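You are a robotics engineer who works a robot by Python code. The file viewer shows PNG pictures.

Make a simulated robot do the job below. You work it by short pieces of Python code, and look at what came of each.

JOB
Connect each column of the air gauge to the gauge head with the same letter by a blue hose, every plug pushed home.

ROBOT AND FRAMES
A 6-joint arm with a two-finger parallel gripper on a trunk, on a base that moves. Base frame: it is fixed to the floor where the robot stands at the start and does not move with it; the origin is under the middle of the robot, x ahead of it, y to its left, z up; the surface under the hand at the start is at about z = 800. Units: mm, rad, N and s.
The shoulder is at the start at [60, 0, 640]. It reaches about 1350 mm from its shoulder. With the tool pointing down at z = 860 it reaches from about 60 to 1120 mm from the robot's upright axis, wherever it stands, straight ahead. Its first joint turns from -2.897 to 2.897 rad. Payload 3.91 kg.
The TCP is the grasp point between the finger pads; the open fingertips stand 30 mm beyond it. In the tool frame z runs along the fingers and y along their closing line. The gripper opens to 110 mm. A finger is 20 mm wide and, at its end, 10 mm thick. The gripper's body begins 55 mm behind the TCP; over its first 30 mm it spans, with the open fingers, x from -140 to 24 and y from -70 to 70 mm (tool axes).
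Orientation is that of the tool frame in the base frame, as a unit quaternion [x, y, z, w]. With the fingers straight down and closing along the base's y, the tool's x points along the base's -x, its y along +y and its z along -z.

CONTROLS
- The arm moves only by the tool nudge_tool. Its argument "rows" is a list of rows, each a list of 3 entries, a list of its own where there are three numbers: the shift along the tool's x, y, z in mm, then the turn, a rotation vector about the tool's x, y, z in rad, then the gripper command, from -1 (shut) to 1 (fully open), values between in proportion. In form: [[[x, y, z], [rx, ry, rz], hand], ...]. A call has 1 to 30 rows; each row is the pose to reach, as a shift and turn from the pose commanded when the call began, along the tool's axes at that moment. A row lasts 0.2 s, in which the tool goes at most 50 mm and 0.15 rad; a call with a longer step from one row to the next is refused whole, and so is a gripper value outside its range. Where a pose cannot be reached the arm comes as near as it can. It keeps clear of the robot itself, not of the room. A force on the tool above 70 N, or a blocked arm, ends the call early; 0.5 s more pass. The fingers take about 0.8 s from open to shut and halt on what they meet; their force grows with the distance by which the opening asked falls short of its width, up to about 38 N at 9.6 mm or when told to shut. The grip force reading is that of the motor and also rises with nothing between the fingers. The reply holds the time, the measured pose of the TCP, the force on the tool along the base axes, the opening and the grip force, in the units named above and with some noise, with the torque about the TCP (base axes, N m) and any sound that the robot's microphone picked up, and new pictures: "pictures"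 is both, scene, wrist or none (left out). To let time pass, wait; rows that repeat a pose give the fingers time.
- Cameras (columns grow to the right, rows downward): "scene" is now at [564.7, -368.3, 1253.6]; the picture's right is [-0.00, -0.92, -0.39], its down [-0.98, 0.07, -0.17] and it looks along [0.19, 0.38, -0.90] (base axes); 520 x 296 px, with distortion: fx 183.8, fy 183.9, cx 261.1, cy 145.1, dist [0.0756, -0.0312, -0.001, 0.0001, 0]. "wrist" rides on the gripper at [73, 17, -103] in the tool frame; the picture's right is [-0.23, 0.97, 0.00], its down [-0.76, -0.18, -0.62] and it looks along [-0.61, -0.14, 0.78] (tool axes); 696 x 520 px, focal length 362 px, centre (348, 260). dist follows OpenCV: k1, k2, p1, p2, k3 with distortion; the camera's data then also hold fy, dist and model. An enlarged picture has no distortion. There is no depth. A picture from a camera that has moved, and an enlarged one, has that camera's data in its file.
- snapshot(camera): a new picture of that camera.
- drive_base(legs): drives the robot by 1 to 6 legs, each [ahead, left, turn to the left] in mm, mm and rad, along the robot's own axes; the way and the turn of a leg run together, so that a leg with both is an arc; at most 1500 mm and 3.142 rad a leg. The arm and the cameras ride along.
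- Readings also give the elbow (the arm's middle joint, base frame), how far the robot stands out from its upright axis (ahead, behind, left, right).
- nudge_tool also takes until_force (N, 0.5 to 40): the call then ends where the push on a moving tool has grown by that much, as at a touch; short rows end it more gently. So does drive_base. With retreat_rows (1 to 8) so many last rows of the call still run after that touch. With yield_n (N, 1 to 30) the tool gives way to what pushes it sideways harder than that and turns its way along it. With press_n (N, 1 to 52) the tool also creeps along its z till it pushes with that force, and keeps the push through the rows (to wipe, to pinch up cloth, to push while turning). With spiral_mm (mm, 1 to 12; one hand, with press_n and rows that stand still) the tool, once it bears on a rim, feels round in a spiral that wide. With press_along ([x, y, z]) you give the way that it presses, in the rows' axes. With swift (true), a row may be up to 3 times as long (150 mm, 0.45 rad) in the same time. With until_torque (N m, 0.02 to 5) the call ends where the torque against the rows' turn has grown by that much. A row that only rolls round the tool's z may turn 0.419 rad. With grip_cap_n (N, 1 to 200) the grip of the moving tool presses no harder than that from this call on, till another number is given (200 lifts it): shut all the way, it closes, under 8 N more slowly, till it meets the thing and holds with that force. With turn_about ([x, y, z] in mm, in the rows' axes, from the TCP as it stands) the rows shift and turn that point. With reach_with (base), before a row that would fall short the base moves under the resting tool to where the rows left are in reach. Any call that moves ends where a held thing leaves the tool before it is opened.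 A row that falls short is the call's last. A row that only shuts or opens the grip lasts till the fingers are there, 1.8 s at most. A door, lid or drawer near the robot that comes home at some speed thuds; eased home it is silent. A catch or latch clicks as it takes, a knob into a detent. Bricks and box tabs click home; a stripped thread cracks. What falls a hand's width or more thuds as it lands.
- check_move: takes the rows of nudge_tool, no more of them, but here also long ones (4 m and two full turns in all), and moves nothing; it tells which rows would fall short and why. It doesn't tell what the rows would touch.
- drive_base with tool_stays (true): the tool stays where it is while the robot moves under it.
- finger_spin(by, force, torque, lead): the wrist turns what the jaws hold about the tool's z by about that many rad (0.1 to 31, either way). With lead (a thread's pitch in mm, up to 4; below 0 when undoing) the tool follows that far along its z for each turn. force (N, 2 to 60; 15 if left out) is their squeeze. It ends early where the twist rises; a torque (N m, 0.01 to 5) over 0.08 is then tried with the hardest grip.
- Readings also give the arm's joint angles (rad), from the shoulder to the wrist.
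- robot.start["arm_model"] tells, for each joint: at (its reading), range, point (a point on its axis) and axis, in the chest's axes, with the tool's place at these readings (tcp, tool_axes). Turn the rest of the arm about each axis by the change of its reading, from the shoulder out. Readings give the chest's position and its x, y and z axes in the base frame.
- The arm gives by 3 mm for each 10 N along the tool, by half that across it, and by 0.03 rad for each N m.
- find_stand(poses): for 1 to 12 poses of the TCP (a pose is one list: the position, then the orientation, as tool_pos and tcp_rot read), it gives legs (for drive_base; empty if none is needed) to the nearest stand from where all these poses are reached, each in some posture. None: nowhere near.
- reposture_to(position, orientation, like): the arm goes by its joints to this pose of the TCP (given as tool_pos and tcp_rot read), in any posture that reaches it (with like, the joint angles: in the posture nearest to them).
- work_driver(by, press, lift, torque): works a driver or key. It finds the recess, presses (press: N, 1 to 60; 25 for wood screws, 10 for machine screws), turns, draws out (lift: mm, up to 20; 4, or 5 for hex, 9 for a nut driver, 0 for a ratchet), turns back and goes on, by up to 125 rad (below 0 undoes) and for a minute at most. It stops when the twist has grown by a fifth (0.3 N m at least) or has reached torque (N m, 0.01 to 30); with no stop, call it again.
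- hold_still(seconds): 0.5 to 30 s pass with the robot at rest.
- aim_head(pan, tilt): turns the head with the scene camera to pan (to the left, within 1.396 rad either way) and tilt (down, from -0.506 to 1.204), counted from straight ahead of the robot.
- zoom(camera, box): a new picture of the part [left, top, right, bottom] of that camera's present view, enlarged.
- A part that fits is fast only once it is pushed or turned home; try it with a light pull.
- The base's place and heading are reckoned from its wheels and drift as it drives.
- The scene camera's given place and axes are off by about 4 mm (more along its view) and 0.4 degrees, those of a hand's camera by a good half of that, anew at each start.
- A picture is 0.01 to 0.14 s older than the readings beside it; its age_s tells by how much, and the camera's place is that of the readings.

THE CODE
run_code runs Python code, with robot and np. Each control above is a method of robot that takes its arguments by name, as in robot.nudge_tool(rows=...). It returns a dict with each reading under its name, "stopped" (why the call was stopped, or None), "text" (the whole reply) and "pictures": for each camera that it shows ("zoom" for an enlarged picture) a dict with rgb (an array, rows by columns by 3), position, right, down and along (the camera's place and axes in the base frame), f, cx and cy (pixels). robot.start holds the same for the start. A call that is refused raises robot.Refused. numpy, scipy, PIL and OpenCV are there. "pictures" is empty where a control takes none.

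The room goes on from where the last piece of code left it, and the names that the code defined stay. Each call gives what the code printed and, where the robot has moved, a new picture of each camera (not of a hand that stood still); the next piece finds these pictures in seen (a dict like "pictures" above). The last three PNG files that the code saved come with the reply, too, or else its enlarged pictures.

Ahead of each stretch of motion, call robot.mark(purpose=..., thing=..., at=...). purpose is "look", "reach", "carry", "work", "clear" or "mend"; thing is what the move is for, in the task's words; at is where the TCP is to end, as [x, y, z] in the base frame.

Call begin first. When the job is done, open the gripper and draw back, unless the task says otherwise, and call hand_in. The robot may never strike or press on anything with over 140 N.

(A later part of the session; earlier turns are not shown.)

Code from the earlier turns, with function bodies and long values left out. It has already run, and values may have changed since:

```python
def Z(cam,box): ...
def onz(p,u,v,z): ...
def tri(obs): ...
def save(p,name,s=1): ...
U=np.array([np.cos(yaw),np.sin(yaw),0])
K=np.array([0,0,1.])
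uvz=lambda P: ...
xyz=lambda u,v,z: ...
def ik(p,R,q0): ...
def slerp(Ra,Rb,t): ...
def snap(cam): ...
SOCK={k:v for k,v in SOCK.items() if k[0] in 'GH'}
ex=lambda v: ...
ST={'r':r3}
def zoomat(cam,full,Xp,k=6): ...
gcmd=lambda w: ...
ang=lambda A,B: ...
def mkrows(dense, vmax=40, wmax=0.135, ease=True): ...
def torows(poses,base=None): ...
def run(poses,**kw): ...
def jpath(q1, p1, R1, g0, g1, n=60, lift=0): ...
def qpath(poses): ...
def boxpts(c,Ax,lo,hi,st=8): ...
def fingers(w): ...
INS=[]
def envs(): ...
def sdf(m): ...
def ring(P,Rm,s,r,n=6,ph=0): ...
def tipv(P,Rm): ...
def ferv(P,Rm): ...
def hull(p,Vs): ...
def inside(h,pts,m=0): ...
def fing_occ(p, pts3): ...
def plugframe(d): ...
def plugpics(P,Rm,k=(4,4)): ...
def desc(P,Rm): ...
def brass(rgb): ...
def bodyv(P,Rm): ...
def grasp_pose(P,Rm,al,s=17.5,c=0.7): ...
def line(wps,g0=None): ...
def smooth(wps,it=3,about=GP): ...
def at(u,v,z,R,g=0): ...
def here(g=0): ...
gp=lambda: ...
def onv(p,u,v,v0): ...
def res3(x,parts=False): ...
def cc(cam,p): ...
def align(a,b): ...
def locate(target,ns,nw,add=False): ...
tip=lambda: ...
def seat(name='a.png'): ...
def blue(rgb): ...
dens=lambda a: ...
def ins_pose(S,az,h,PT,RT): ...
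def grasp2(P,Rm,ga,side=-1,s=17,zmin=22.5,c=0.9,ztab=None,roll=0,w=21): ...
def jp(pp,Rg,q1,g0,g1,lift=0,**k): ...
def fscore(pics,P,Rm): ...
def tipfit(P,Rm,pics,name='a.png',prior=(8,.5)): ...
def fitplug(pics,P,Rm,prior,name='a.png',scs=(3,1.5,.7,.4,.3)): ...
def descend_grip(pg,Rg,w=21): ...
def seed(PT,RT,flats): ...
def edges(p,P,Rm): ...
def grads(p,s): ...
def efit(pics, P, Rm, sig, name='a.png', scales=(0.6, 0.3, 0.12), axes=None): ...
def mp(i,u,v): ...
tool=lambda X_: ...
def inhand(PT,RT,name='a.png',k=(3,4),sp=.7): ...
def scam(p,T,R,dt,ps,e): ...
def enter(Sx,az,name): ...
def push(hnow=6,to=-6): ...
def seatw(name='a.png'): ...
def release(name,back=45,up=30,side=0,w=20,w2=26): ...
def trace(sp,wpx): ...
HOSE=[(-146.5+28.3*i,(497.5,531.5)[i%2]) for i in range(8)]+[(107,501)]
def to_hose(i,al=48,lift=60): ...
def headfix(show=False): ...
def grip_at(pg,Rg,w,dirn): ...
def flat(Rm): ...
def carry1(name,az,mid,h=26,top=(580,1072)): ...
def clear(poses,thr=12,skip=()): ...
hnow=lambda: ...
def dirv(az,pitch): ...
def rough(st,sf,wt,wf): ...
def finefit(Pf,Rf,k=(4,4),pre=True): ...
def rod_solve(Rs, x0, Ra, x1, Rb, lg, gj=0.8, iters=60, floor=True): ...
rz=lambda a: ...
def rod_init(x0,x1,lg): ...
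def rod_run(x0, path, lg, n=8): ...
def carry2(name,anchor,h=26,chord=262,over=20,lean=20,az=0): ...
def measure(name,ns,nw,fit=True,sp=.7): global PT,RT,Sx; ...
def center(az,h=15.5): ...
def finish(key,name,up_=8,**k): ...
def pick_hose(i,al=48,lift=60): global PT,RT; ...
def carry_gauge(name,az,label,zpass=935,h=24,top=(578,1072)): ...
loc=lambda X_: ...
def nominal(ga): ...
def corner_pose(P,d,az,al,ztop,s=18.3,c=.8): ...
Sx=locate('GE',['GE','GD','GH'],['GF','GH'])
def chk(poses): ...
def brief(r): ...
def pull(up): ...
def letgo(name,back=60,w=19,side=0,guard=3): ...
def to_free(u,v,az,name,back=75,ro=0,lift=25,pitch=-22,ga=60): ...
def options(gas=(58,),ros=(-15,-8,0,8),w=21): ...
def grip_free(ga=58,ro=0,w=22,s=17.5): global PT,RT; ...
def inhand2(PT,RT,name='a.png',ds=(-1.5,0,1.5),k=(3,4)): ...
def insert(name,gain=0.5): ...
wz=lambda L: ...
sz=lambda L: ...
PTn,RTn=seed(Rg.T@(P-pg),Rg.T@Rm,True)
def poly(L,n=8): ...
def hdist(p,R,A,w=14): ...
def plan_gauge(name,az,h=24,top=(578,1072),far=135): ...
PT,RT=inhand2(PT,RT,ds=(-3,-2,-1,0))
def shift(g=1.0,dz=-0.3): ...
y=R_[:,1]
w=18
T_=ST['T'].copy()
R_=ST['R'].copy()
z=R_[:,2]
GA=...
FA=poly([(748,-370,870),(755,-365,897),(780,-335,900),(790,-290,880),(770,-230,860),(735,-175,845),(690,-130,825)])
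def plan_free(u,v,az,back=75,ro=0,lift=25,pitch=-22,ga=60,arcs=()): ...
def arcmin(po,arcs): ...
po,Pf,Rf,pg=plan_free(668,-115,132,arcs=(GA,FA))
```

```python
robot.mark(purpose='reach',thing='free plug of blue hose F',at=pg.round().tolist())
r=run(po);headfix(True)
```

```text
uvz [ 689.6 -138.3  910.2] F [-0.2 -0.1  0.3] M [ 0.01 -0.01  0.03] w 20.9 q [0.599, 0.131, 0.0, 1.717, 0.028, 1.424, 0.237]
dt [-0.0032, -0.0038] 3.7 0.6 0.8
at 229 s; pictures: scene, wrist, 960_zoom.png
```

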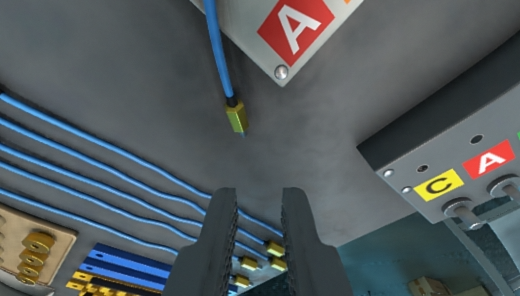

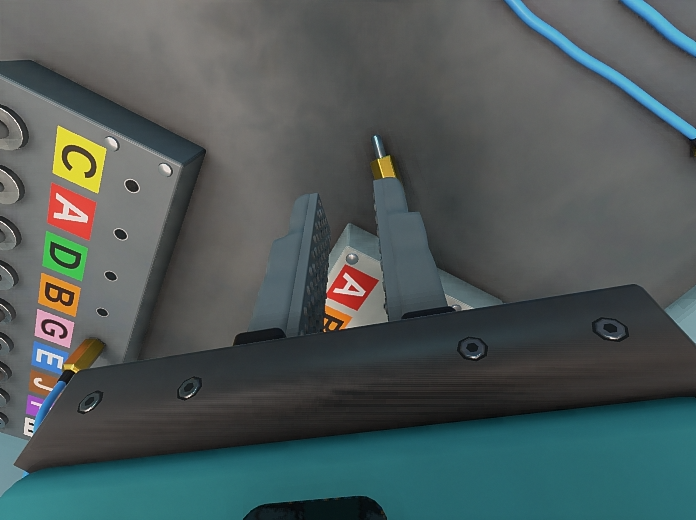

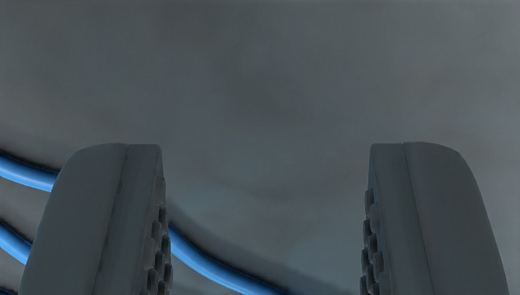

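```python
def rough2(st,sf,wt,L=48):
    Wf=cc('wrist',snap('wrist'));Sf=cc('scene',snap('scene'))
    t,e1=tri([(Sf,*st),(Wf,*wt)])
    c=[onz(Sf,*sf,z) for z in np.arange(t[2],t[2]+45,.5)];d=[abs(np.linalg.norm(p-t)-L) for p in c]
    f=c[int(np.argmin(d))];print('rough',uvz(t).round(1),uvz(f).round(1),np.round(e1,1),round(min(d),1))
    Rf=plugframe(t-f);return t-14*Rf[:,2],Rf
Pf,Rf=rough2((243.5,136),(230.5,96),(376,135))
Pf,Rf=finefit(Pf,Rf)
```

```text
rough [ 691.3 -118.4  802.8] [ 722.9 -148.1  823.8] [0.1 0.1] 0.2
plug front [ 700.75 -127.49  808.1 ] az 138.7 pitch -24.6 roll 12.7
[2.92 3.3 ] tip [ 691.2 -119.1  802.3]
at 229 s; pictures: a.png
```

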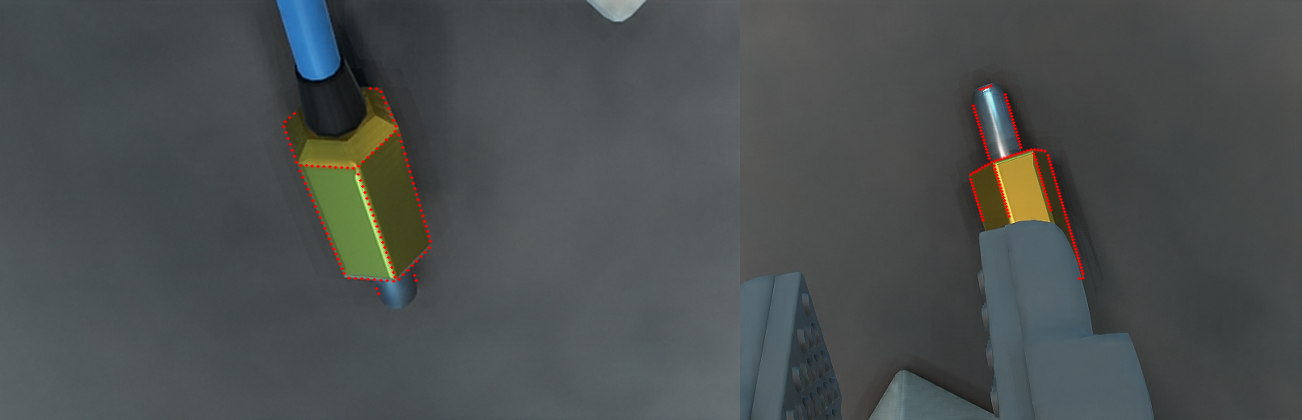

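```python
options(ros=(-15,-12,-8,0,8,12,17))
```

```text
58 -15 22.5 hex roll -28 clearance: {'head-gbase': (14.1, 0), 'head-panel': (7.0, 0), 'fing-table': (2.2, 0), 'fing-gbase': (6.3, 0)}
58 -12 22.5 hex roll -25 clearance: {'head-gbase': (16.0, 0), 'head-panel': (4.9, 0), 'fing-table': (3.0, 0), 'fing-gbase': (7.2, 0)}
58 -8 22.5 hex roll -21 clearance: {'head-gbase': (18.6, 0), 'head-panel': (2.2, 0), 'fing-table': (4.2, 0), 'fing-gbase': (8.8, 0)}
58 0 22.5 hex roll -13 clearance: {'head-gbase': (23.6, 0), 'head-panel': (-3.0, 0), 'fing-table': (6.7, 0), 'fing-gbase': (11.6, 0)}
58 8 22.5 hex roll -5 clearance: {'head-gbase': (19.6, 0), 'head-panel': (-7.9, 0), 'fing-table': (4.2, 0), 'fing-gbase': (14.1, 0)}
58 12 22.5 hex roll -1 clearance: {'head-gbase': (17.2, 0), 'head-panel': (-10.3, 0), 'fing-table': (3.0, 0), 'fing-gbase': (15.5, 0)}
58 17 22.5 hex roll 4 clearance: {'head-gbase': (13.8, 0), 'head-panel': (-13.5, 0), 'fing-table': (1.7, 0), 'fing-gbase': (17.0, 0)}
at 229 s; pictures: none, as the robot has not moved
```

```python
Pf0,Rf0=Pf.copy(),Rf.copy()
for yaw in (0,-5,-8):
    A=Pf0-15*Rf0[:,2];Rf=ex(K*np.radians(yaw))@Rf0;Pf=A+15*Rf[:,2];print('yaw',yaw)
    options(gas=(60,63),ros=(-16,))
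for ga in (58,61,63,65):
    g=np.radians(ga);d=np.array([np.sin(g),0,np.cos(g)]);PT_=np.array([0,0,22.5])+17.5*d;RT_=seed(PT_,np.array([[0,0,d[0]],[0,0,0],[0,0,d[2]]]),True)[1]
    p,R=ins_pose(SOCK['HF'],0,0,PT_,RT_);print(ga,uvz(p).round(),end=' ');clear([(p,R,12),(p,R,18)],25)
```

```text
yaw 0
60 -16 22.5 hex roll -29 clearance: {'head-gbase': (16.5, 0), 'head-panel': (11.2, 0), 'fing-table': (2.2, 0), 'fing-gbase': (6.4, 0)}
63 -16 22.5 hex roll -29 clearance: {'head-gbase': (20.9, 0), 'head-panel': (16.8, 0), 'fing-table': (2.7, 0), 'fing-gbase': (7.1, 0)}
yaw -5
60 -16 22.5 hex roll -29 clearance: {'head-gbase': (16.5, 0), 'head-panel': (16.9, 0), 'fing-table': (2.2, 0), 'fing-gbase': (7.0, 0)}
63 -16 22.5 hex roll -29 clearance: {'head-gbase': (20.9, 0), 'head-panel': (22.3, 0), 'fing-table': (2.7, 0), 'fing-gbase': (7.9, 0)}
yaw -8
60 -16 22.5 hex roll -29 clearance: {'head-gbase': (16.5, 0), 'head-panel': (20.7, 0), 'fing-table': (2.2, 0), 'fing-gbase': (7.6, 0)}
63 -16 22.5 hex roll -29 clearance: {'head-gbase': (20.9, 0), 'fing-table': (2.7, 0), 'fing-gbase': (8.7, 0)}
58 [ 565. -438.  865.] clearance: {'body-pins': (20.9, 0), 'fing-hblock': (5.0, 0), 'fing-pins': (17.7, 1), 'fing-plugHH': (7.5, 1), 'fing-plugHJ': (7.5, 1)}
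61 [ 564. -438.  864.] clearance: {'body-pins': (17.3, 0), 'fing-hblock': (5.1, 0), 'fing-pins': (15.4, 1), 'fing-plugHH': (7.5, 1), 'fing-plugHJ': (7.5, 1)}
63 [ 564. -438.  864.] clearance: {'body-pins': (15.0, 0), 'fing-hblock': (5.2, 1), 'fing-pins': (13.7, 1), 'fing-plugHH': (7.5, 1), 'fing-plugHJ': (7.5, 1)}
65 [ 563. -438.  863.] clearance: {'body-pins': (12.8, 0), 'fing-hblock': (5.3, 1), 'fing-pins': (11.9, 0), 'fing-plugHH': (7.5, 1), 'fing-plugHJ': (7.5, 1)}
at 229 s; pictures: none, as the robot has not moved
```

```python
A=Pf0-15*Rf0[:,2];Rf=ex(K*np.radians(-4))@Rf0;Pf=A+15*Rf[:,2]
robot.mark(purpose='reach',thing='free plug of blue hose F',at=grasp2(Pf,Rf,62,roll=-16,s=17.5)[0].round().tolist())
grip_free(62,-16,w=21)
```

```text
clearance: {'fing-gbase': (7.3, 7), 'fing-table': (2.6, 9)}
11 rows: every row is in reach
uvz [ 709.4 -142.6  837.9] F [1.  1.5 0.9] M [ 0.06 -0.    0.02] w 11.8 q [0.656, 0.164, 0.0, 1.822, 0.271, 1.211, -0.101]
   >> mean force: [0.04, 0.55, 0.53]
in hand [15.35  0.14 31.18] gamma -62.1 side 0.6 roll -29.8 [2.25 3.96]
at 231 s; pictures: scene, wrist, a.png
```

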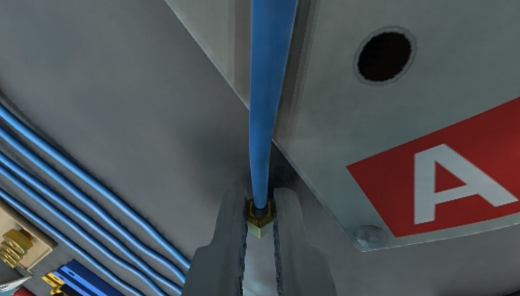

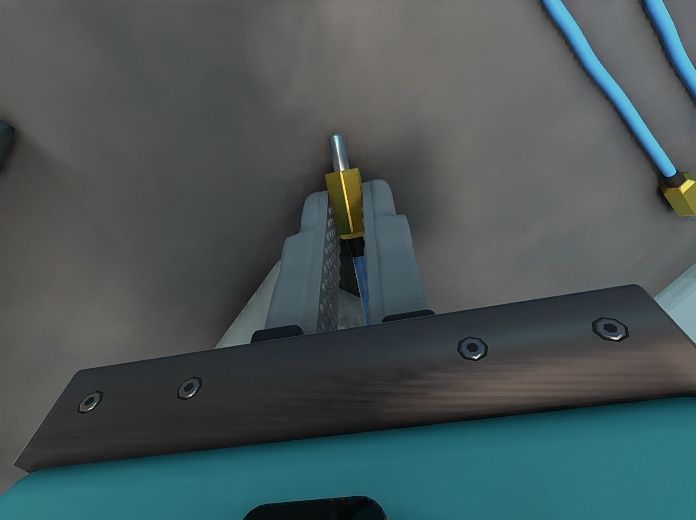

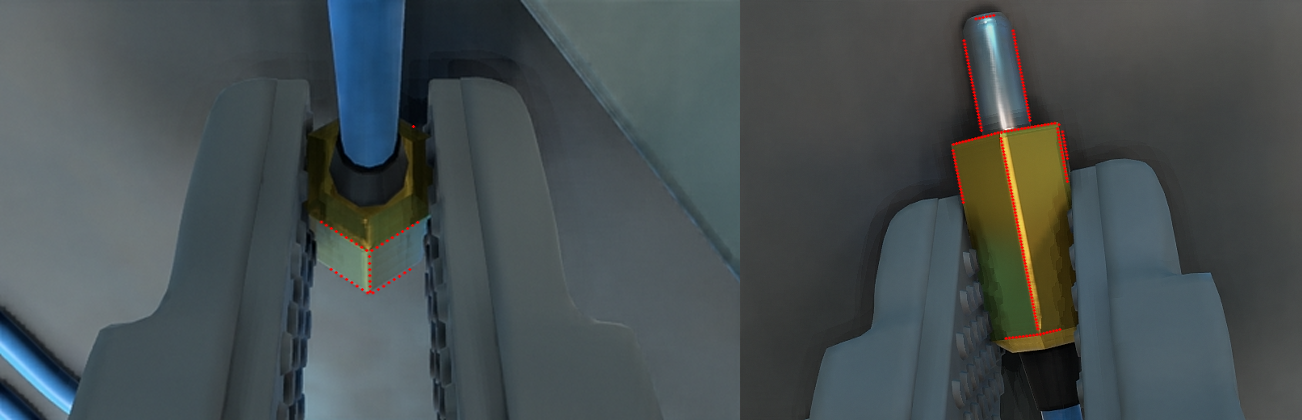

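```python
JA=poly([(584,-404,870),(592,-410,896),(607,-418,908),(635,-416,916),(673,-414,920),(718,-417,922),(760,-430,923),(775,-460,915),(751,-472,897),(748,-471,870)])
def carry3(name,anchor,h=26,rad=225,zs=985,over=6,lean=8,az=0,arcs=()):
    ph,Rh=ins_pose(SOCK[name],az,h,PT,RT);g0=gp();Rn=ST['R'];A=uvz(SOCK[anchor]);S=uvz(SOCK[name])
    a1=np.degrees(np.arctan2(S[1]-A[1],S[0]-A[0]))%360;a0=np.degrees(np.arctan2(g0[1]-A[1],g0[0]-A[0]))%360;a2=a1+over
    pol=lambda a,rr:(A[0]+rr*np.cos(np.radians(a)),max(A[1]+rr*np.sin(np.radians(a)),-480))
    Rl=ex(U*np.radians(lean))@Rh;f=lambda t:a0+(a2-a0)*t;w3=pol(a2,rad+3)
    wp=[here(),at(g0[0]-8,g0[1]-3,g0[2]+80,Rn),at(*pol(f(.2),rad-5),zs-20,slerp(Rn,Rh,.5)),at(*pol(f(.47),rad),zs,Rh),at(*pol(f(.75),rad),zs,Rh),at(*w3,zs-20,Rl),at((w3[0]+S[0])/2+5,(w3[1]+S[1])/2,922,Rl),(ph+K*14,Rh,0),(ph,Rh,0)]
    po=mkrows(smooth(wp),vmax=27,wmax=.12);clear(po[1:]+[(ph-K*h,Rh,12),(ph-K*h,Rh,18)],15);chk(po);arcmin(po,arcs)
    print('chords',[round(np.linalg.norm(p+R@(PT-34*RT[:,2])-SOCK[anchor]-34*K)) for p,R,g in po])
    print([uvz(p+R@PT).round().astype(int).tolist() for p,R,w in po])
    return po,ph,Rh
po,ph,Rh=carry3('HF','GF',over=3,arcs=(GA,JA))
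Q=qpath(po);print(Q.min(0).round(2),Q.max(0).round(2))
```

```text
clearance: {'fing-plugHH': (7.5, 26), 'fing-plugHJ': (7.4, 26), 'fing-hblock': (5.1, 26), 'fing-pins': (14.1, 26)}
26 rows: every row is in reach
{}
{'fing': (11, 24, [594.0, -411.0, 898.0])}
chords [225, 222, 221, 220, 222, 224, 228, 231, 236, 240, 245, 250, 254, 257, 258, 258, 258, 257, 256, 254, 250, 232, 210, 190, 181, 180]
[[700, -127, 822], [697, -128, 848], [691, -131, 873], [681, -138, 895], [669, -147, 913], [657, -156, 926], [645, -166, 938], [633, -178, 947], [619, -190, 955], [606, -203, 961], [592, -217, 965], [577, -235, 968], [562, -256, 971], [550, -279, 973], [541, -304, 974], [534, -330, 974], [530, -356, 973], [529, -381, 970], [531, -407, 966], [536, -431, 961], [544, -453, 950], [557, -458, 930], [569, -450, 908], [579, -442, 886], [584, -438, 870], [584, -438, 862]]
[ 0.66 -0.13  0.    1.68  0.26  0.97 -1.91] [ 1.31  0.25  0.    1.99  1.25  1.3  -0.09]
at 231 s; pictures: scene, wrist
```

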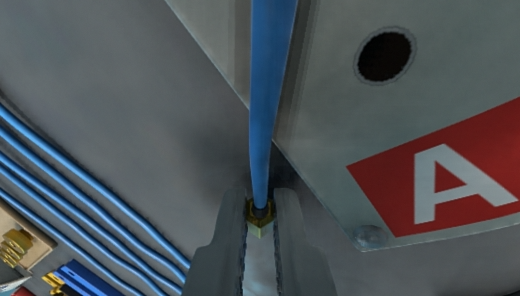

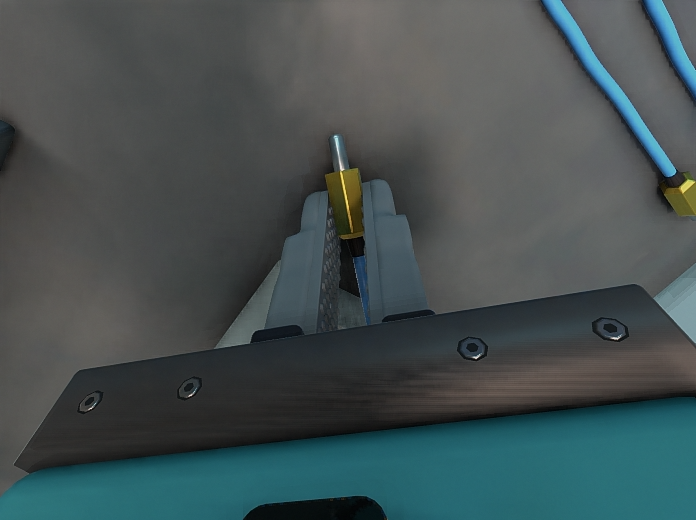

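```python
robot.mark(purpose='carry',thing='plug of blue hose F to gauge head F',at=(ph-K*26).round().tolist())
r=run(po[:15])
if not r['stopped']:
    save(snap('scene'),'c.png',1.5)
    r=run(po[15:21],until_force=6)
```

```text
uvz [ 517.8 -306.  1000.9] F [ 0.4 -0.1 -0.8] M [0.01 0.07 0.01] w 11.8 q [1.239, -0.049, 0.0, 1.953, 1.18, 1.129, -1.744]
uvz [ 523.3 -453.   976.8] F [-0.5  0.1  0.2] M [-0.02  0.04  0.03] w 11.8 q [1.306, 0.213, 0.0, 1.689, 1.164, 1.243, -1.667]
at 242 s; pictures: scene, wrist, c.png
```

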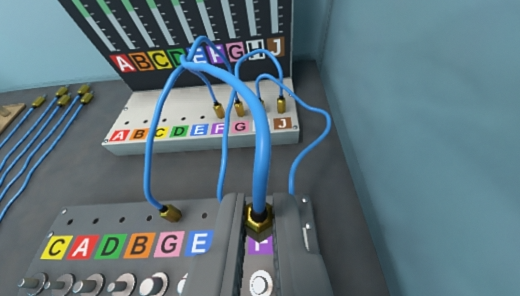

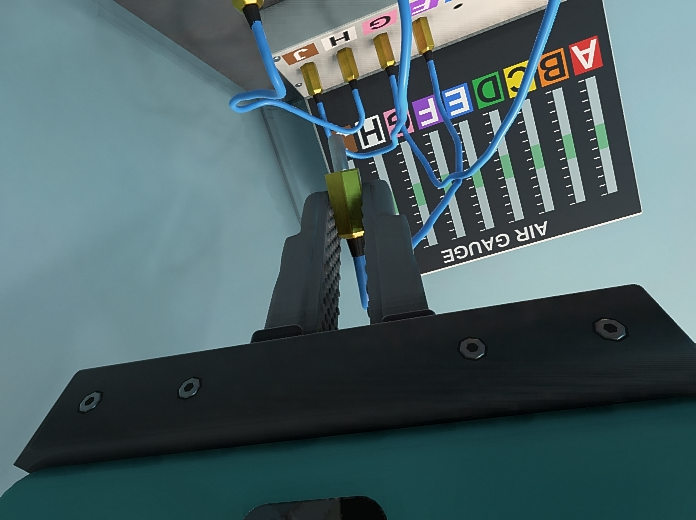

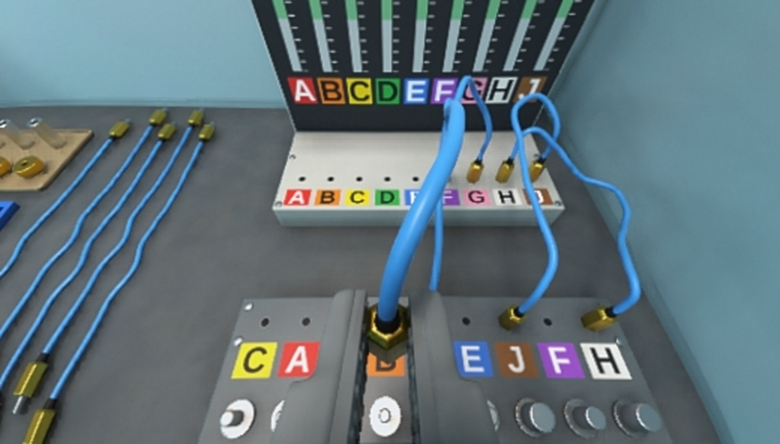

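```python
ph,Rh=ins_pose(SOCK['HF'],0,26,PT,RT)
po2=mkrows(smooth([here(),po[21],po[22],(ph+K*14,Rh,0),(ph,Rh,0)]),vmax=22,wmax=.1)
clear(po2,12);r=run(po2)
```

```text
clearance: {}
uvz [ 565.3 -438.8  892.6] F [-0.9  0.5  0. ] M [ 0.03 -0.01 -0.01] w 11.8 q [1.237, 0.239, 0.0, 1.815, 1.253, 1.08, -1.904]
at 244 s; pictures: scene, wrist
```

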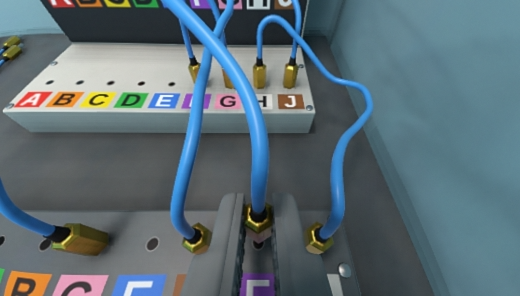

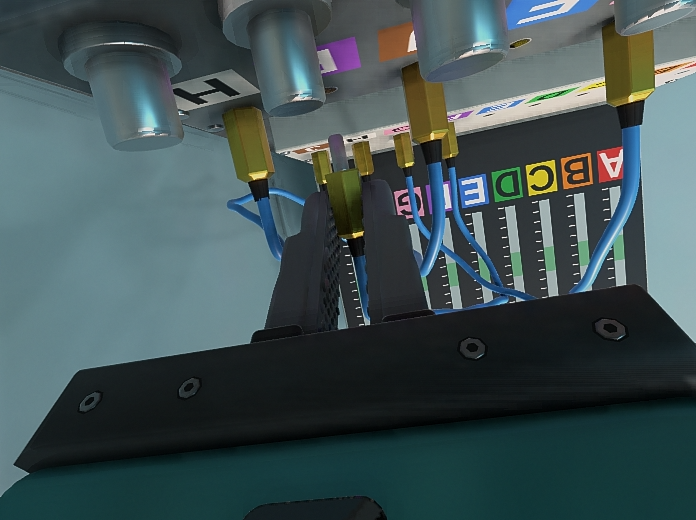

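```python
e=measure('HF',['HE'],['HE','HF'],sp=1.2)
```

```text
socket offset [-0.18 -0.23 -1.39] [-0.1  0.   0. ] res mm [-0.26 -0.01 -0.32 -0.04]
in hand [15.28 -0.   31.42] gamma -61.7 side 0.0 roll -30.4 [3.21 3.33]
tip-socket [ 2.52 -1.25 15.99] axis [0.01, -0.008, -1.0]
at 244 s; pictures: b.png, a.png
```

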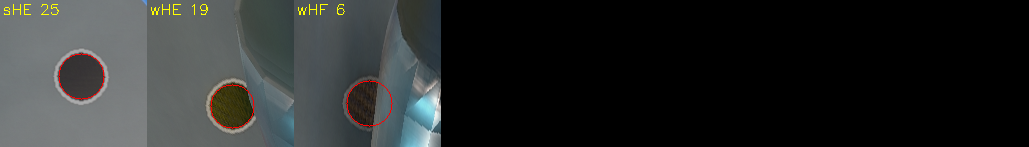

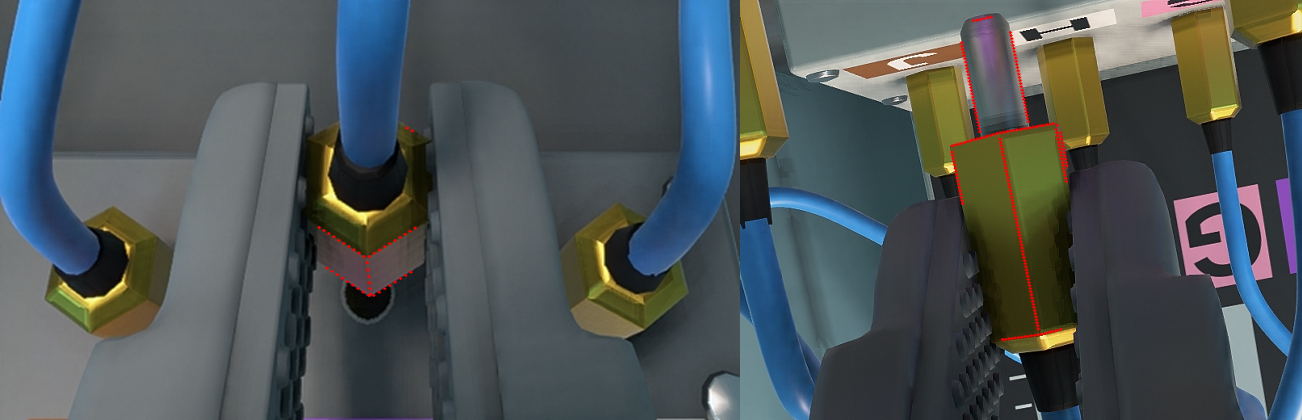

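```python
p0,R_=ins_pose(Sx,0,17,PT,RT)
r=run(mkrows(line([(p0+K*3,R_,0),(p0,R_,0)],0),vmax=4))
e=measure('HF',['HE','HB'],['HE','HF'],fit=False);seatw()
```

```text
uvz [ 562.6 -438.4  880.2] F [ 0.3 -1.2  0.4] M [-0.01  0.01  0.03] w 11.8 q [1.241, 0.246, 0.0, 1.827, 1.25, 1.079, -1.911]
socket offset [ 0.05 -0.43 -0.72] [-0.3  0.   0. ] res mm [-0.18 -0.01 -0.01 -0.   -0.29 -0.05]
tip-socket [-0.77 -0.17  2.75] axis [0.001, 0.002, -1.0]
at 245 s; pictures: scene, wrist, b.png, a.png
```

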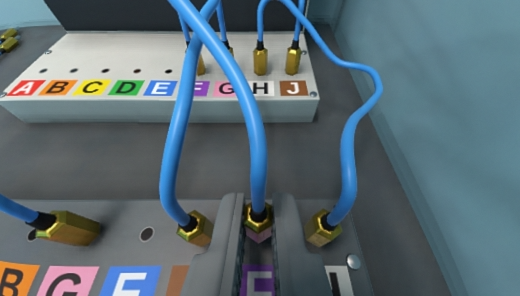

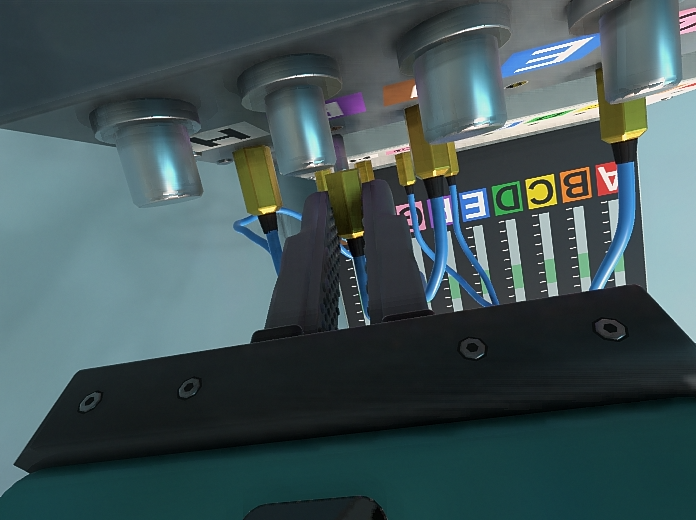

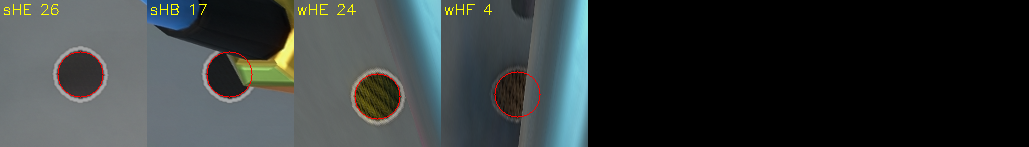

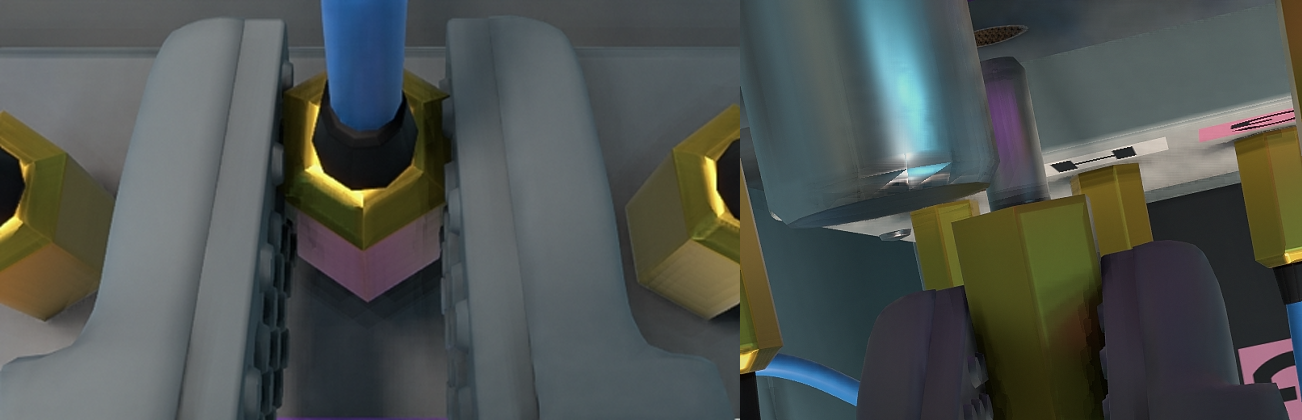

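```python
def insert(name,gain=0.5):
    T_=ST['T'].copy();R_=ST['R'].copy();h0=(T_+R_@PT-Sx)[2];e=(Sx-tip())*[1,1,0]*gain
    robot.mark(purpose='work',thing=name,at=(T_-K*h0).round().tolist())
    hs=[h for h in (h0-3,h0-6,h0-9) if h>18.5]+[h for h in (17.5,15.5,13.5,11,8.5,6) if h<h0-.8]
    if h0<15.3 and np.linalg.norm(e)>.5: hs=[h0]+hs
    r=run([(T_+e+K*(h-h0),R_,0) for h in hs],until_force=11)
    h=(ST['T']+ST['R']@PT-Sx)[2];print('h',round(h,1))
    if h>11.3: print('NOT ENTERED');seatw();return False
    r=push(h if r['stopped'] else 6,-6);h=(ST['T']+ST['R']@PT-Sx)[2];print('h',round(h,1));seatw()
    return 'snap' in r['text']
def pull2():
    F=ST['r']['wrist_force'][2];return pull(float(np.clip(4.5+F*.36,6,12)))
ok=insert('plug of blue hose F into gauge head F',gain=0.6);print(ok)
if ok: r,m=pull2()
```

```text
uvz [ 562.8 -438.7  870.5] F [ 0.5 -0.7  3.5] M [-0.08 -0.08 -0.02] w 11.8 q [1.241, 0.253, 0.0, 1.838, 1.262, 1.072, -1.932]
h 7.1
uvz [ 562.7 -437.7  863.9] F [ 0.9 -4.  18.5] M [-0.08 -0.38 -0.06] w 11.8 q [1.239, 0.258, 0.0, 1.848, 1.279, 1.065, -1.958]
   >> heard: snap
moved [-0.05  1.   -6.6 ]
h 0.6
True
uvz [ 564.2 -438.4  866.2] F [ 0.3 -1.7 -7.7] M [-0.06  0.15  0.03] w 11.8 q [1.237, 0.255, 0.0, 1.841, 1.253, 1.063, -1.932]
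rose 2.3
at 249 s; pictures: scene, wrist, a.png
```

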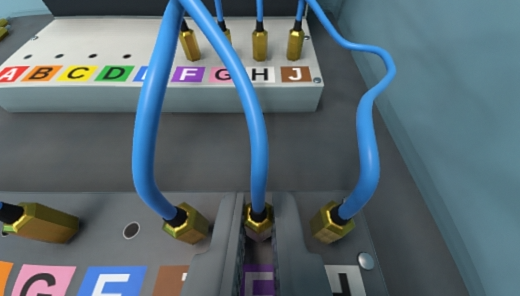

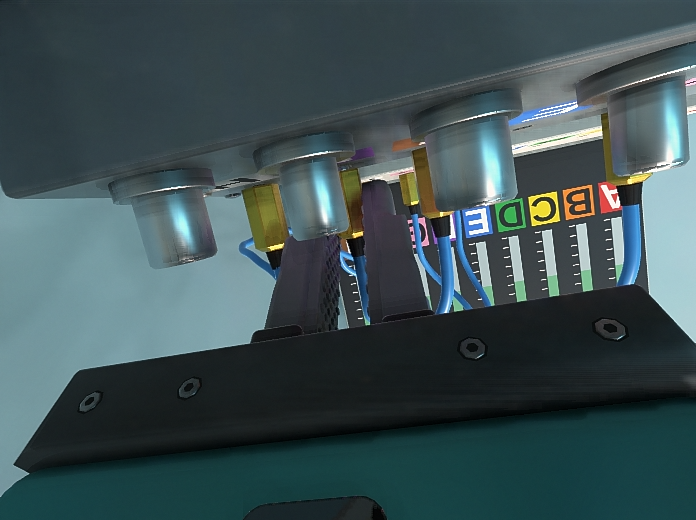

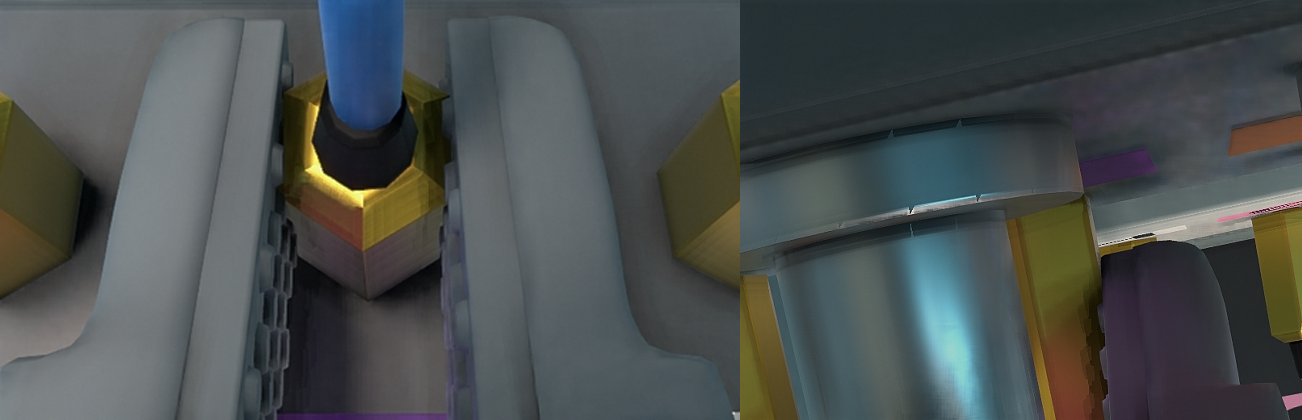

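```python
INS.append('HF')
r=release('plug of blue hose F in gauge head F',back=50,up=60,side=40,w=17.5,w2=23)
```

```text
uvz [ 497.5 -398.5  964.6] F [-0.5 -0.8 -0.5] M [0.02 0.03 0.01] w 22.9 q [1.318, 0.106, 0.0, 1.843, 1.173, 1.183, -1.808]
at 252 s; pictures: scene, wrist
```

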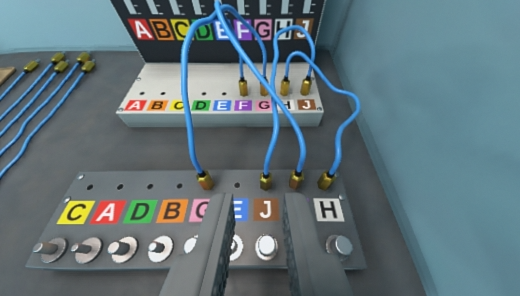

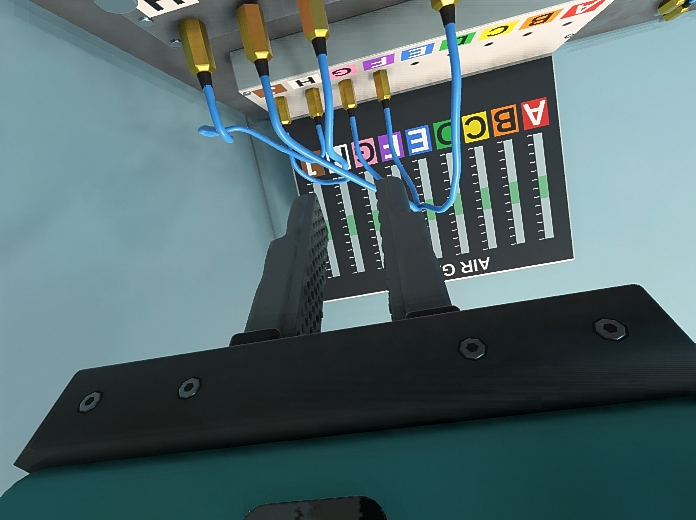

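```python
headfix(True)
fs=snap('scene');fw=snap('wrist');Sf=cc('scene',fs);Wf=cc('wrist',fw)
zs=Z('scene',[100,0,400,170.8]);zw=Z('wrist',[230,0,530,224])
save(zs,'a.png',2);save(zw,'b.png',1.5)
Sz=cc('scene',zs);Wz=cc('wrist',zw)
```

```text
dt [0.0106, -0.0012] 2.5 0.8 0.75
at 252 s; pictures: a.png, b.png
```

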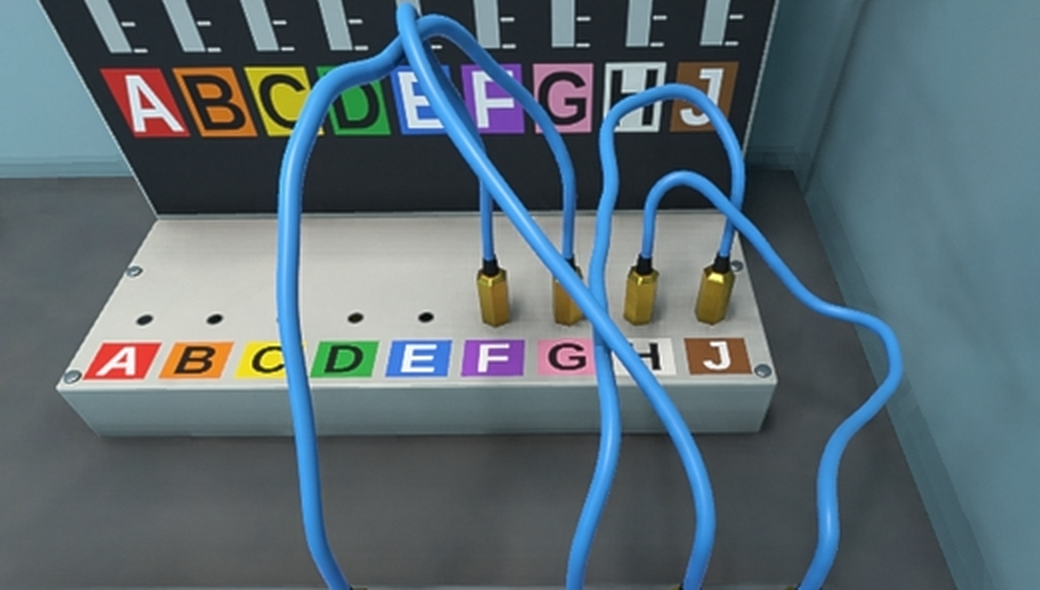

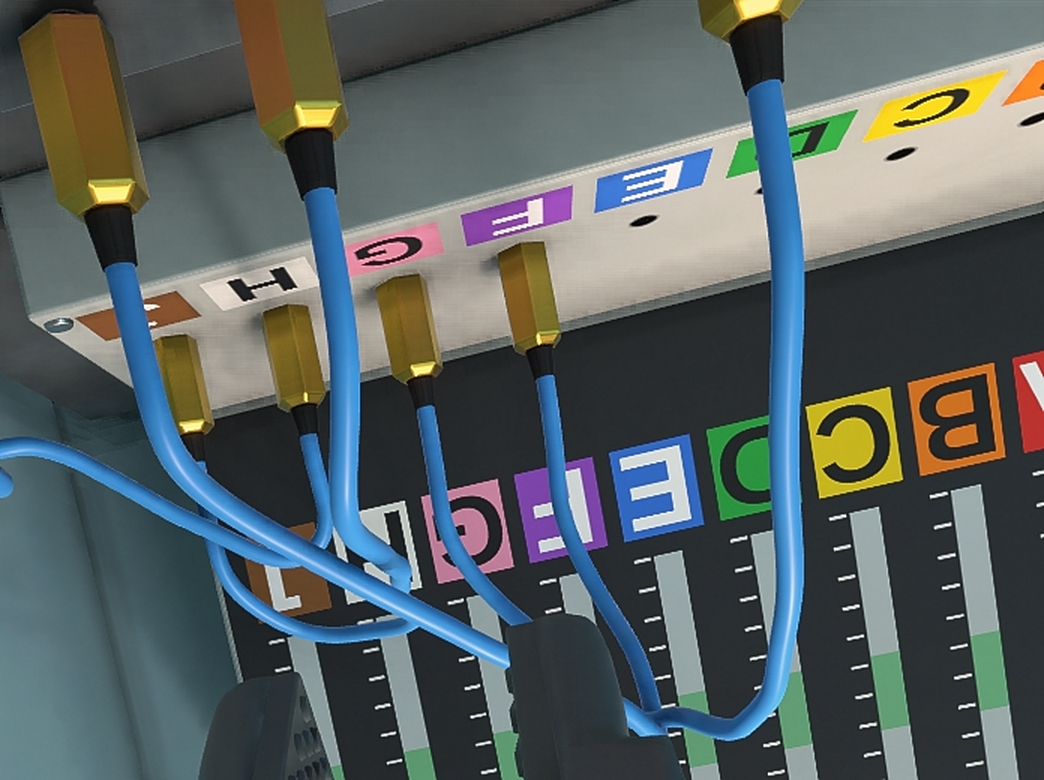

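```python
def trace2(sp,wpx,ks=2,kw=1.5):
    W=dens(np.array(wpx,float)/kw);out=[]
    for u,v in sp:
        c=[(tri([(Sz,u/ks,v/ks),(Wz,a,b)])) for a,b in W];k=np.argmin([e[0] for _,e in c]);out.append(uvz(c[k][0]).round(0).tolist()+[round(c[k][1][0],1)])
    return out
print(trace2([(340,588),(312,500),(295,380),(288,250),(298,150),(325,90),(385,62),(425,28)],[(766,85),(782,220),(787,350),(784,520),(783,650),(765,705),(730,730),(690,720),(650,715)]))
print(trace2([(440,27),(490,70),(545,125),(568,185),(568,250)],[(650,715),(590,680),(530,622),(470,575),(440,510),(427,410)]))
print(trace2([(695,585),(703,510),(670,410),(590,310),(500,195),(440,100),(408,30),(404,8)],[(120,265),(145,390),(190,480),(300,550),(420,610),(505,660),(625,710),(660,732)]))
print(trace2([(410,30),(450,95),(483,170),(488,255)],[(660,732),(645,680),(605,600),(565,520),(546,380)]))
```

```text
[[587.0, -335.0, 870.0, 0.0], [555.0, -362.0, 960.0, 0.0], [579.0, -354.0, 962.0, 0.0], [625.0, -340.0, 957.0, 0.0], [664.0, -335.0, 960.0, 0.0], [790.0, -304.0, 922.0, 0.0], [698.0, -353.0, 967.0, 0.1], [726.0, -359.0, 965.0, 1.1]]
[[738.0, -363.0, 961.0, 0.0], [745.0, -377.0, 946.0, 0.0], [757.0, -395.0, 923.0, 0.0], [750.0, -404.0, 903.0, 0.0], [759.0, -404.0, 867.0, 0.1]]
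[[570.0, -432.0, 904.0, 0.0], [619.0, -447.0, 864.0, 0.0], [619.0, -430.0, 911.0, 0.0], [639.0, -408.0, 929.0, 0.0], [662.0, -385.0, 949.0, 0.1], [689.0, -368.0, 960.0, 0.0], [712.0, -358.0, 969.0, 0.0], [724.0, -356.0, 971.0, 0.5]]
[[718.0, -357.0, 967.0, 0.0], [747.0, -362.0, 938.0, 0.0], [751.0, -370.0, 908.0, 0.0], [746.0, -369.0, 874.0, 0.0]]
at 252 s; pictures: none, as the robot has not moved
```

```python
GA=poly([(584,-336,870),(590,-335,905),(615,-335,940),(660,-337,960),(698,-353,967),(738,-363,961),(750,-390,930),(748,-404,870)])
FA=poly([(584,-438,870),(595,-436,900),(619,-428,915),(639,-408,930),(662,-385,949),(712,-358,970),(740,-360,945),(748,-370,870)])
for az in (-25,-30,-34,-38):
    p,R=ins_pose(SOCK['GE'],az,0,PTn,RTn);q,c=ik(p,R,np.array([1.0,.3,0,1.6,.5,.5,2.5]));q2,c=ik(p+K*40,R,q);print(az,q.round(2),q2[6].round(2));arcmin([(p,R,14),(p+K*24,R,14)],(GA,FA));clear([(p,R,14),(p,R,18)],15)
v,u=HOSE[4];Rm=plugframe(-U);P=xyz(u,v,806.5);pg,Rg=grasp_pose(P,Rm,48)
q1,c=ik(pg+K*40,Rg,np.array([.5,.2,0,1.9,-.3,1.8,2.7]));po=jp(pg+K*40,Rg,q1,23,23,60,wmax=.146);arcmin(po,(GA,FA))
ok=pick_hose(4);print(ok,PT,RT[:,2])
```

```text
-25 [0.82 0.17 0.   1.85 0.56 0.5  2.34] 2.41
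{'body': (1, 1, [665.0, -339.0, 961.0]), 'rear': (3, 1, [634.0, -336.0, 949.0]), 'wcam': (22, 0, [698.0, -353.0, 967.0]), 'head': (16, 1, [615.0, -335.0, 940.0]), 'fing': (29, 1, [682.0, -346.0, 964.0])}
{'body': (9, 1, [683.0, -373.0, 958.0]), 'rear': (23, 0, [691.0, -370.0, 961.0]), 'wcam': (20, 0, [712.0, -358.0, 970.0]), 'fing': (15, 1, [747.0, -369.0, 881.0])}
clearance: {'head-hblock': (13.6, 0), 'fing-gbase': (4.4, 0), 'fing-plugGF': (7.3, 1)}
-30 [0.8  0.16 0.   1.85 0.45 0.45 2.52] 2.58
{'body': (3, 1, [660.0, -337.0, 960.0]), 'rear': (1, 0, [671.0, -342.0, 962.0]), 'wcam': (22, 0, [698.0, -353.0, 967.0]), 'head': (26, 1, [621.0, -335.0, 943.0]), 'fing': (31, 1, [682.0, -346.0, 964.0])}
{'body': (14, 1, [683.0, -373.0, 958.0]), 'rear': (29, 0, [691.0, -370.0, 961.0]), 'wcam': (21, 0, [712.0, -358.0, 970.0]), 'fing': (16, 1, [747.0, -369.0, 881.0])}
clearance: {'head-hblock': (14.2, 1), 'fing-gbase': (4.4, 0), 'fing-plugGF': (8.1, 1)}
-34 [0.79 0.16 0.   1.86 0.33 0.42 2.69] 2.74
{'body': (1, 1, [654.0, -337.0, 957.0]), 'rear': (2, 1, [647.0, -336.0, 954.0]), 'wcam': (22, 0, [698.0, -353.0, 967.0]), 'head': (32, 1, [628.0, -336.0, 946.0]), 'fing': (34, 1, [682.0, -346.0, 964.0])}
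{'body': (17, 1, [691.0, -370.0, 961.0]), 'rear': (33, 0, [691.0, -370.0, 961.0]), 'wcam': (20, 0, [712.0, -358.0, 970.0]), 'fing': (16, 1, [747.0, -369.0, 881.0])}
clearance: {'fing-gbase': (4.4, 0), 'fing-plugGF': (8.9, 1)}
-38 [0.77 0.16 0.   1.86 0.19 0.4  2.88] 2.91
{'body': (3, 1, [665.0, -339.0, 961.0]), 'rear': (5, 1, [660.0, -337.0, 960.0]), 'wcam': (22, 0, [698.0, -353.0, 967.0]), 'head': (39, 1, [634.0, -336.0, 949.0]), 'fing': (37, 1, [682.0, -346.0, 964.0])}
{'body': (21, 1, [691.0, -370.0, 961.0]), 'rear': (38, 0, [705.0, -362.0, 967.0]), 'wcam': (20, 0, [712.0, -358.0, 970.0]), 'fing': (17, 1, [747.0, -369.0, 881.0])}
clearance: {'head-gbase': (13.3, 0), 'fing-gbase': (4.4, 0), 'fing-plugGF': (9.9, 1)}
{'head': (26, 9, [597.0, -335.0, 915.0]), 'fing': (30, 4, [594.0, -335.0, 910.0])}
{}
clearance: {}
32 rows: every row is in reach
uvz [530.9 -34.1 866.4] F [-0.2 -0.5  0.3] M [-0.01  0.02  0.04] w 22.9 q [0.445, 0.051, 0.0, 2.025, -0.34, 1.831, 2.733]
dt [0.0024, 0.0016] 2.3 0.6 0.84
plug front [498.36 -32.74 807.04] az 180.0 pitch 0.5 roll -1.5
plug front [498.56 -32.74 807.04] az 179.8 pitch -0.6 roll -3.6
[2.87 2.95]
uvz [531.8 -31.8 829.1] F [ 0.5 -0.3 -0.2] M [-0.01 -0.02 -0.02] w 13.2 q [0.443, 0.084, 0.0, 2.061, -0.332, 1.772, 2.768]
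   >> mean force: [0.54, 0.58, 0.49]
True [-5.92 -0.   39.61] [-0.67 -0.    0.74]
at 261 s; pictures: scene, wrist, a.png
```

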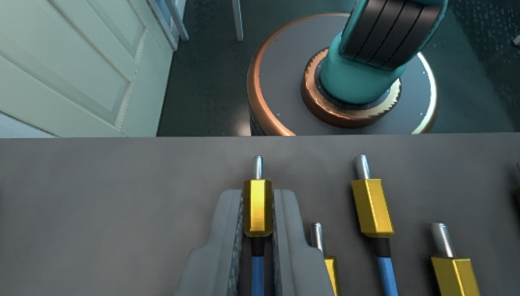

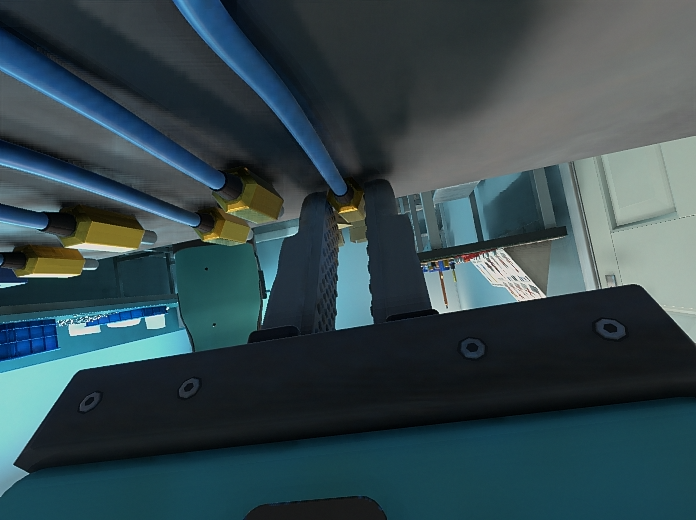

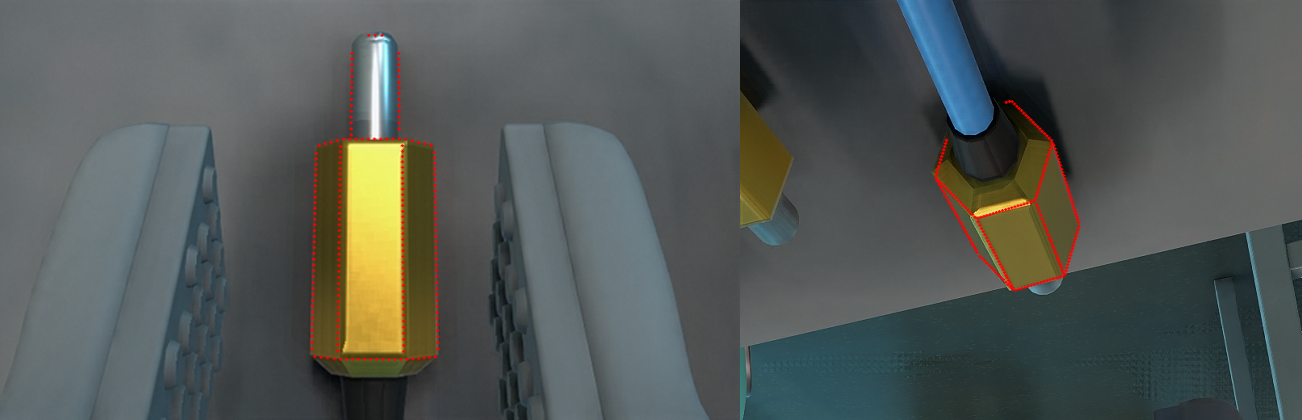

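```python
headfix();PT,RT=inhand2(PT,RT,ds=(-1.5,0,1.5,3))
po,ph,Rh=plan_gauge('GE',-36)
Q=qpath(po);print(Q.min(0).round(2),Q.max(0).round(2));arcmin(po,(GA,FA))
```

```text
in hand [-6.16  0.13 40.  ] gamma 42.0 side 0.1 roll -1.6 [2.76 3.44]
clearance: {'fing-gbase': (4.8, 32)}
33 rows: every row is in reach
[ 0.44 -0.37  0.    1.83 -0.33  0.44  2.18] [0.81 0.14 0.   2.05 0.58 1.84 3.05]
{'body': (3, 31, [676.0, -344.0, 963.0]), 'rear': (2, 32, [647.0, -336.0, 954.0]), 'head': (35, 32, [634.0, -336.0, 949.0]), 'fing': (35, 32, [682.0, -346.0, 964.0])}
{'body': (19, 32, [691.0, -370.0, 961.0]), 'rear': (37, 32, [698.0, -366.0, 964.0]), 'wcam': (44, 32, [712.0, -358.0, 970.0]), 'fing': (17, 32, [747.0, -369.0, 881.0])}
at 261 s; pictures: scene, wrist, a.png
```

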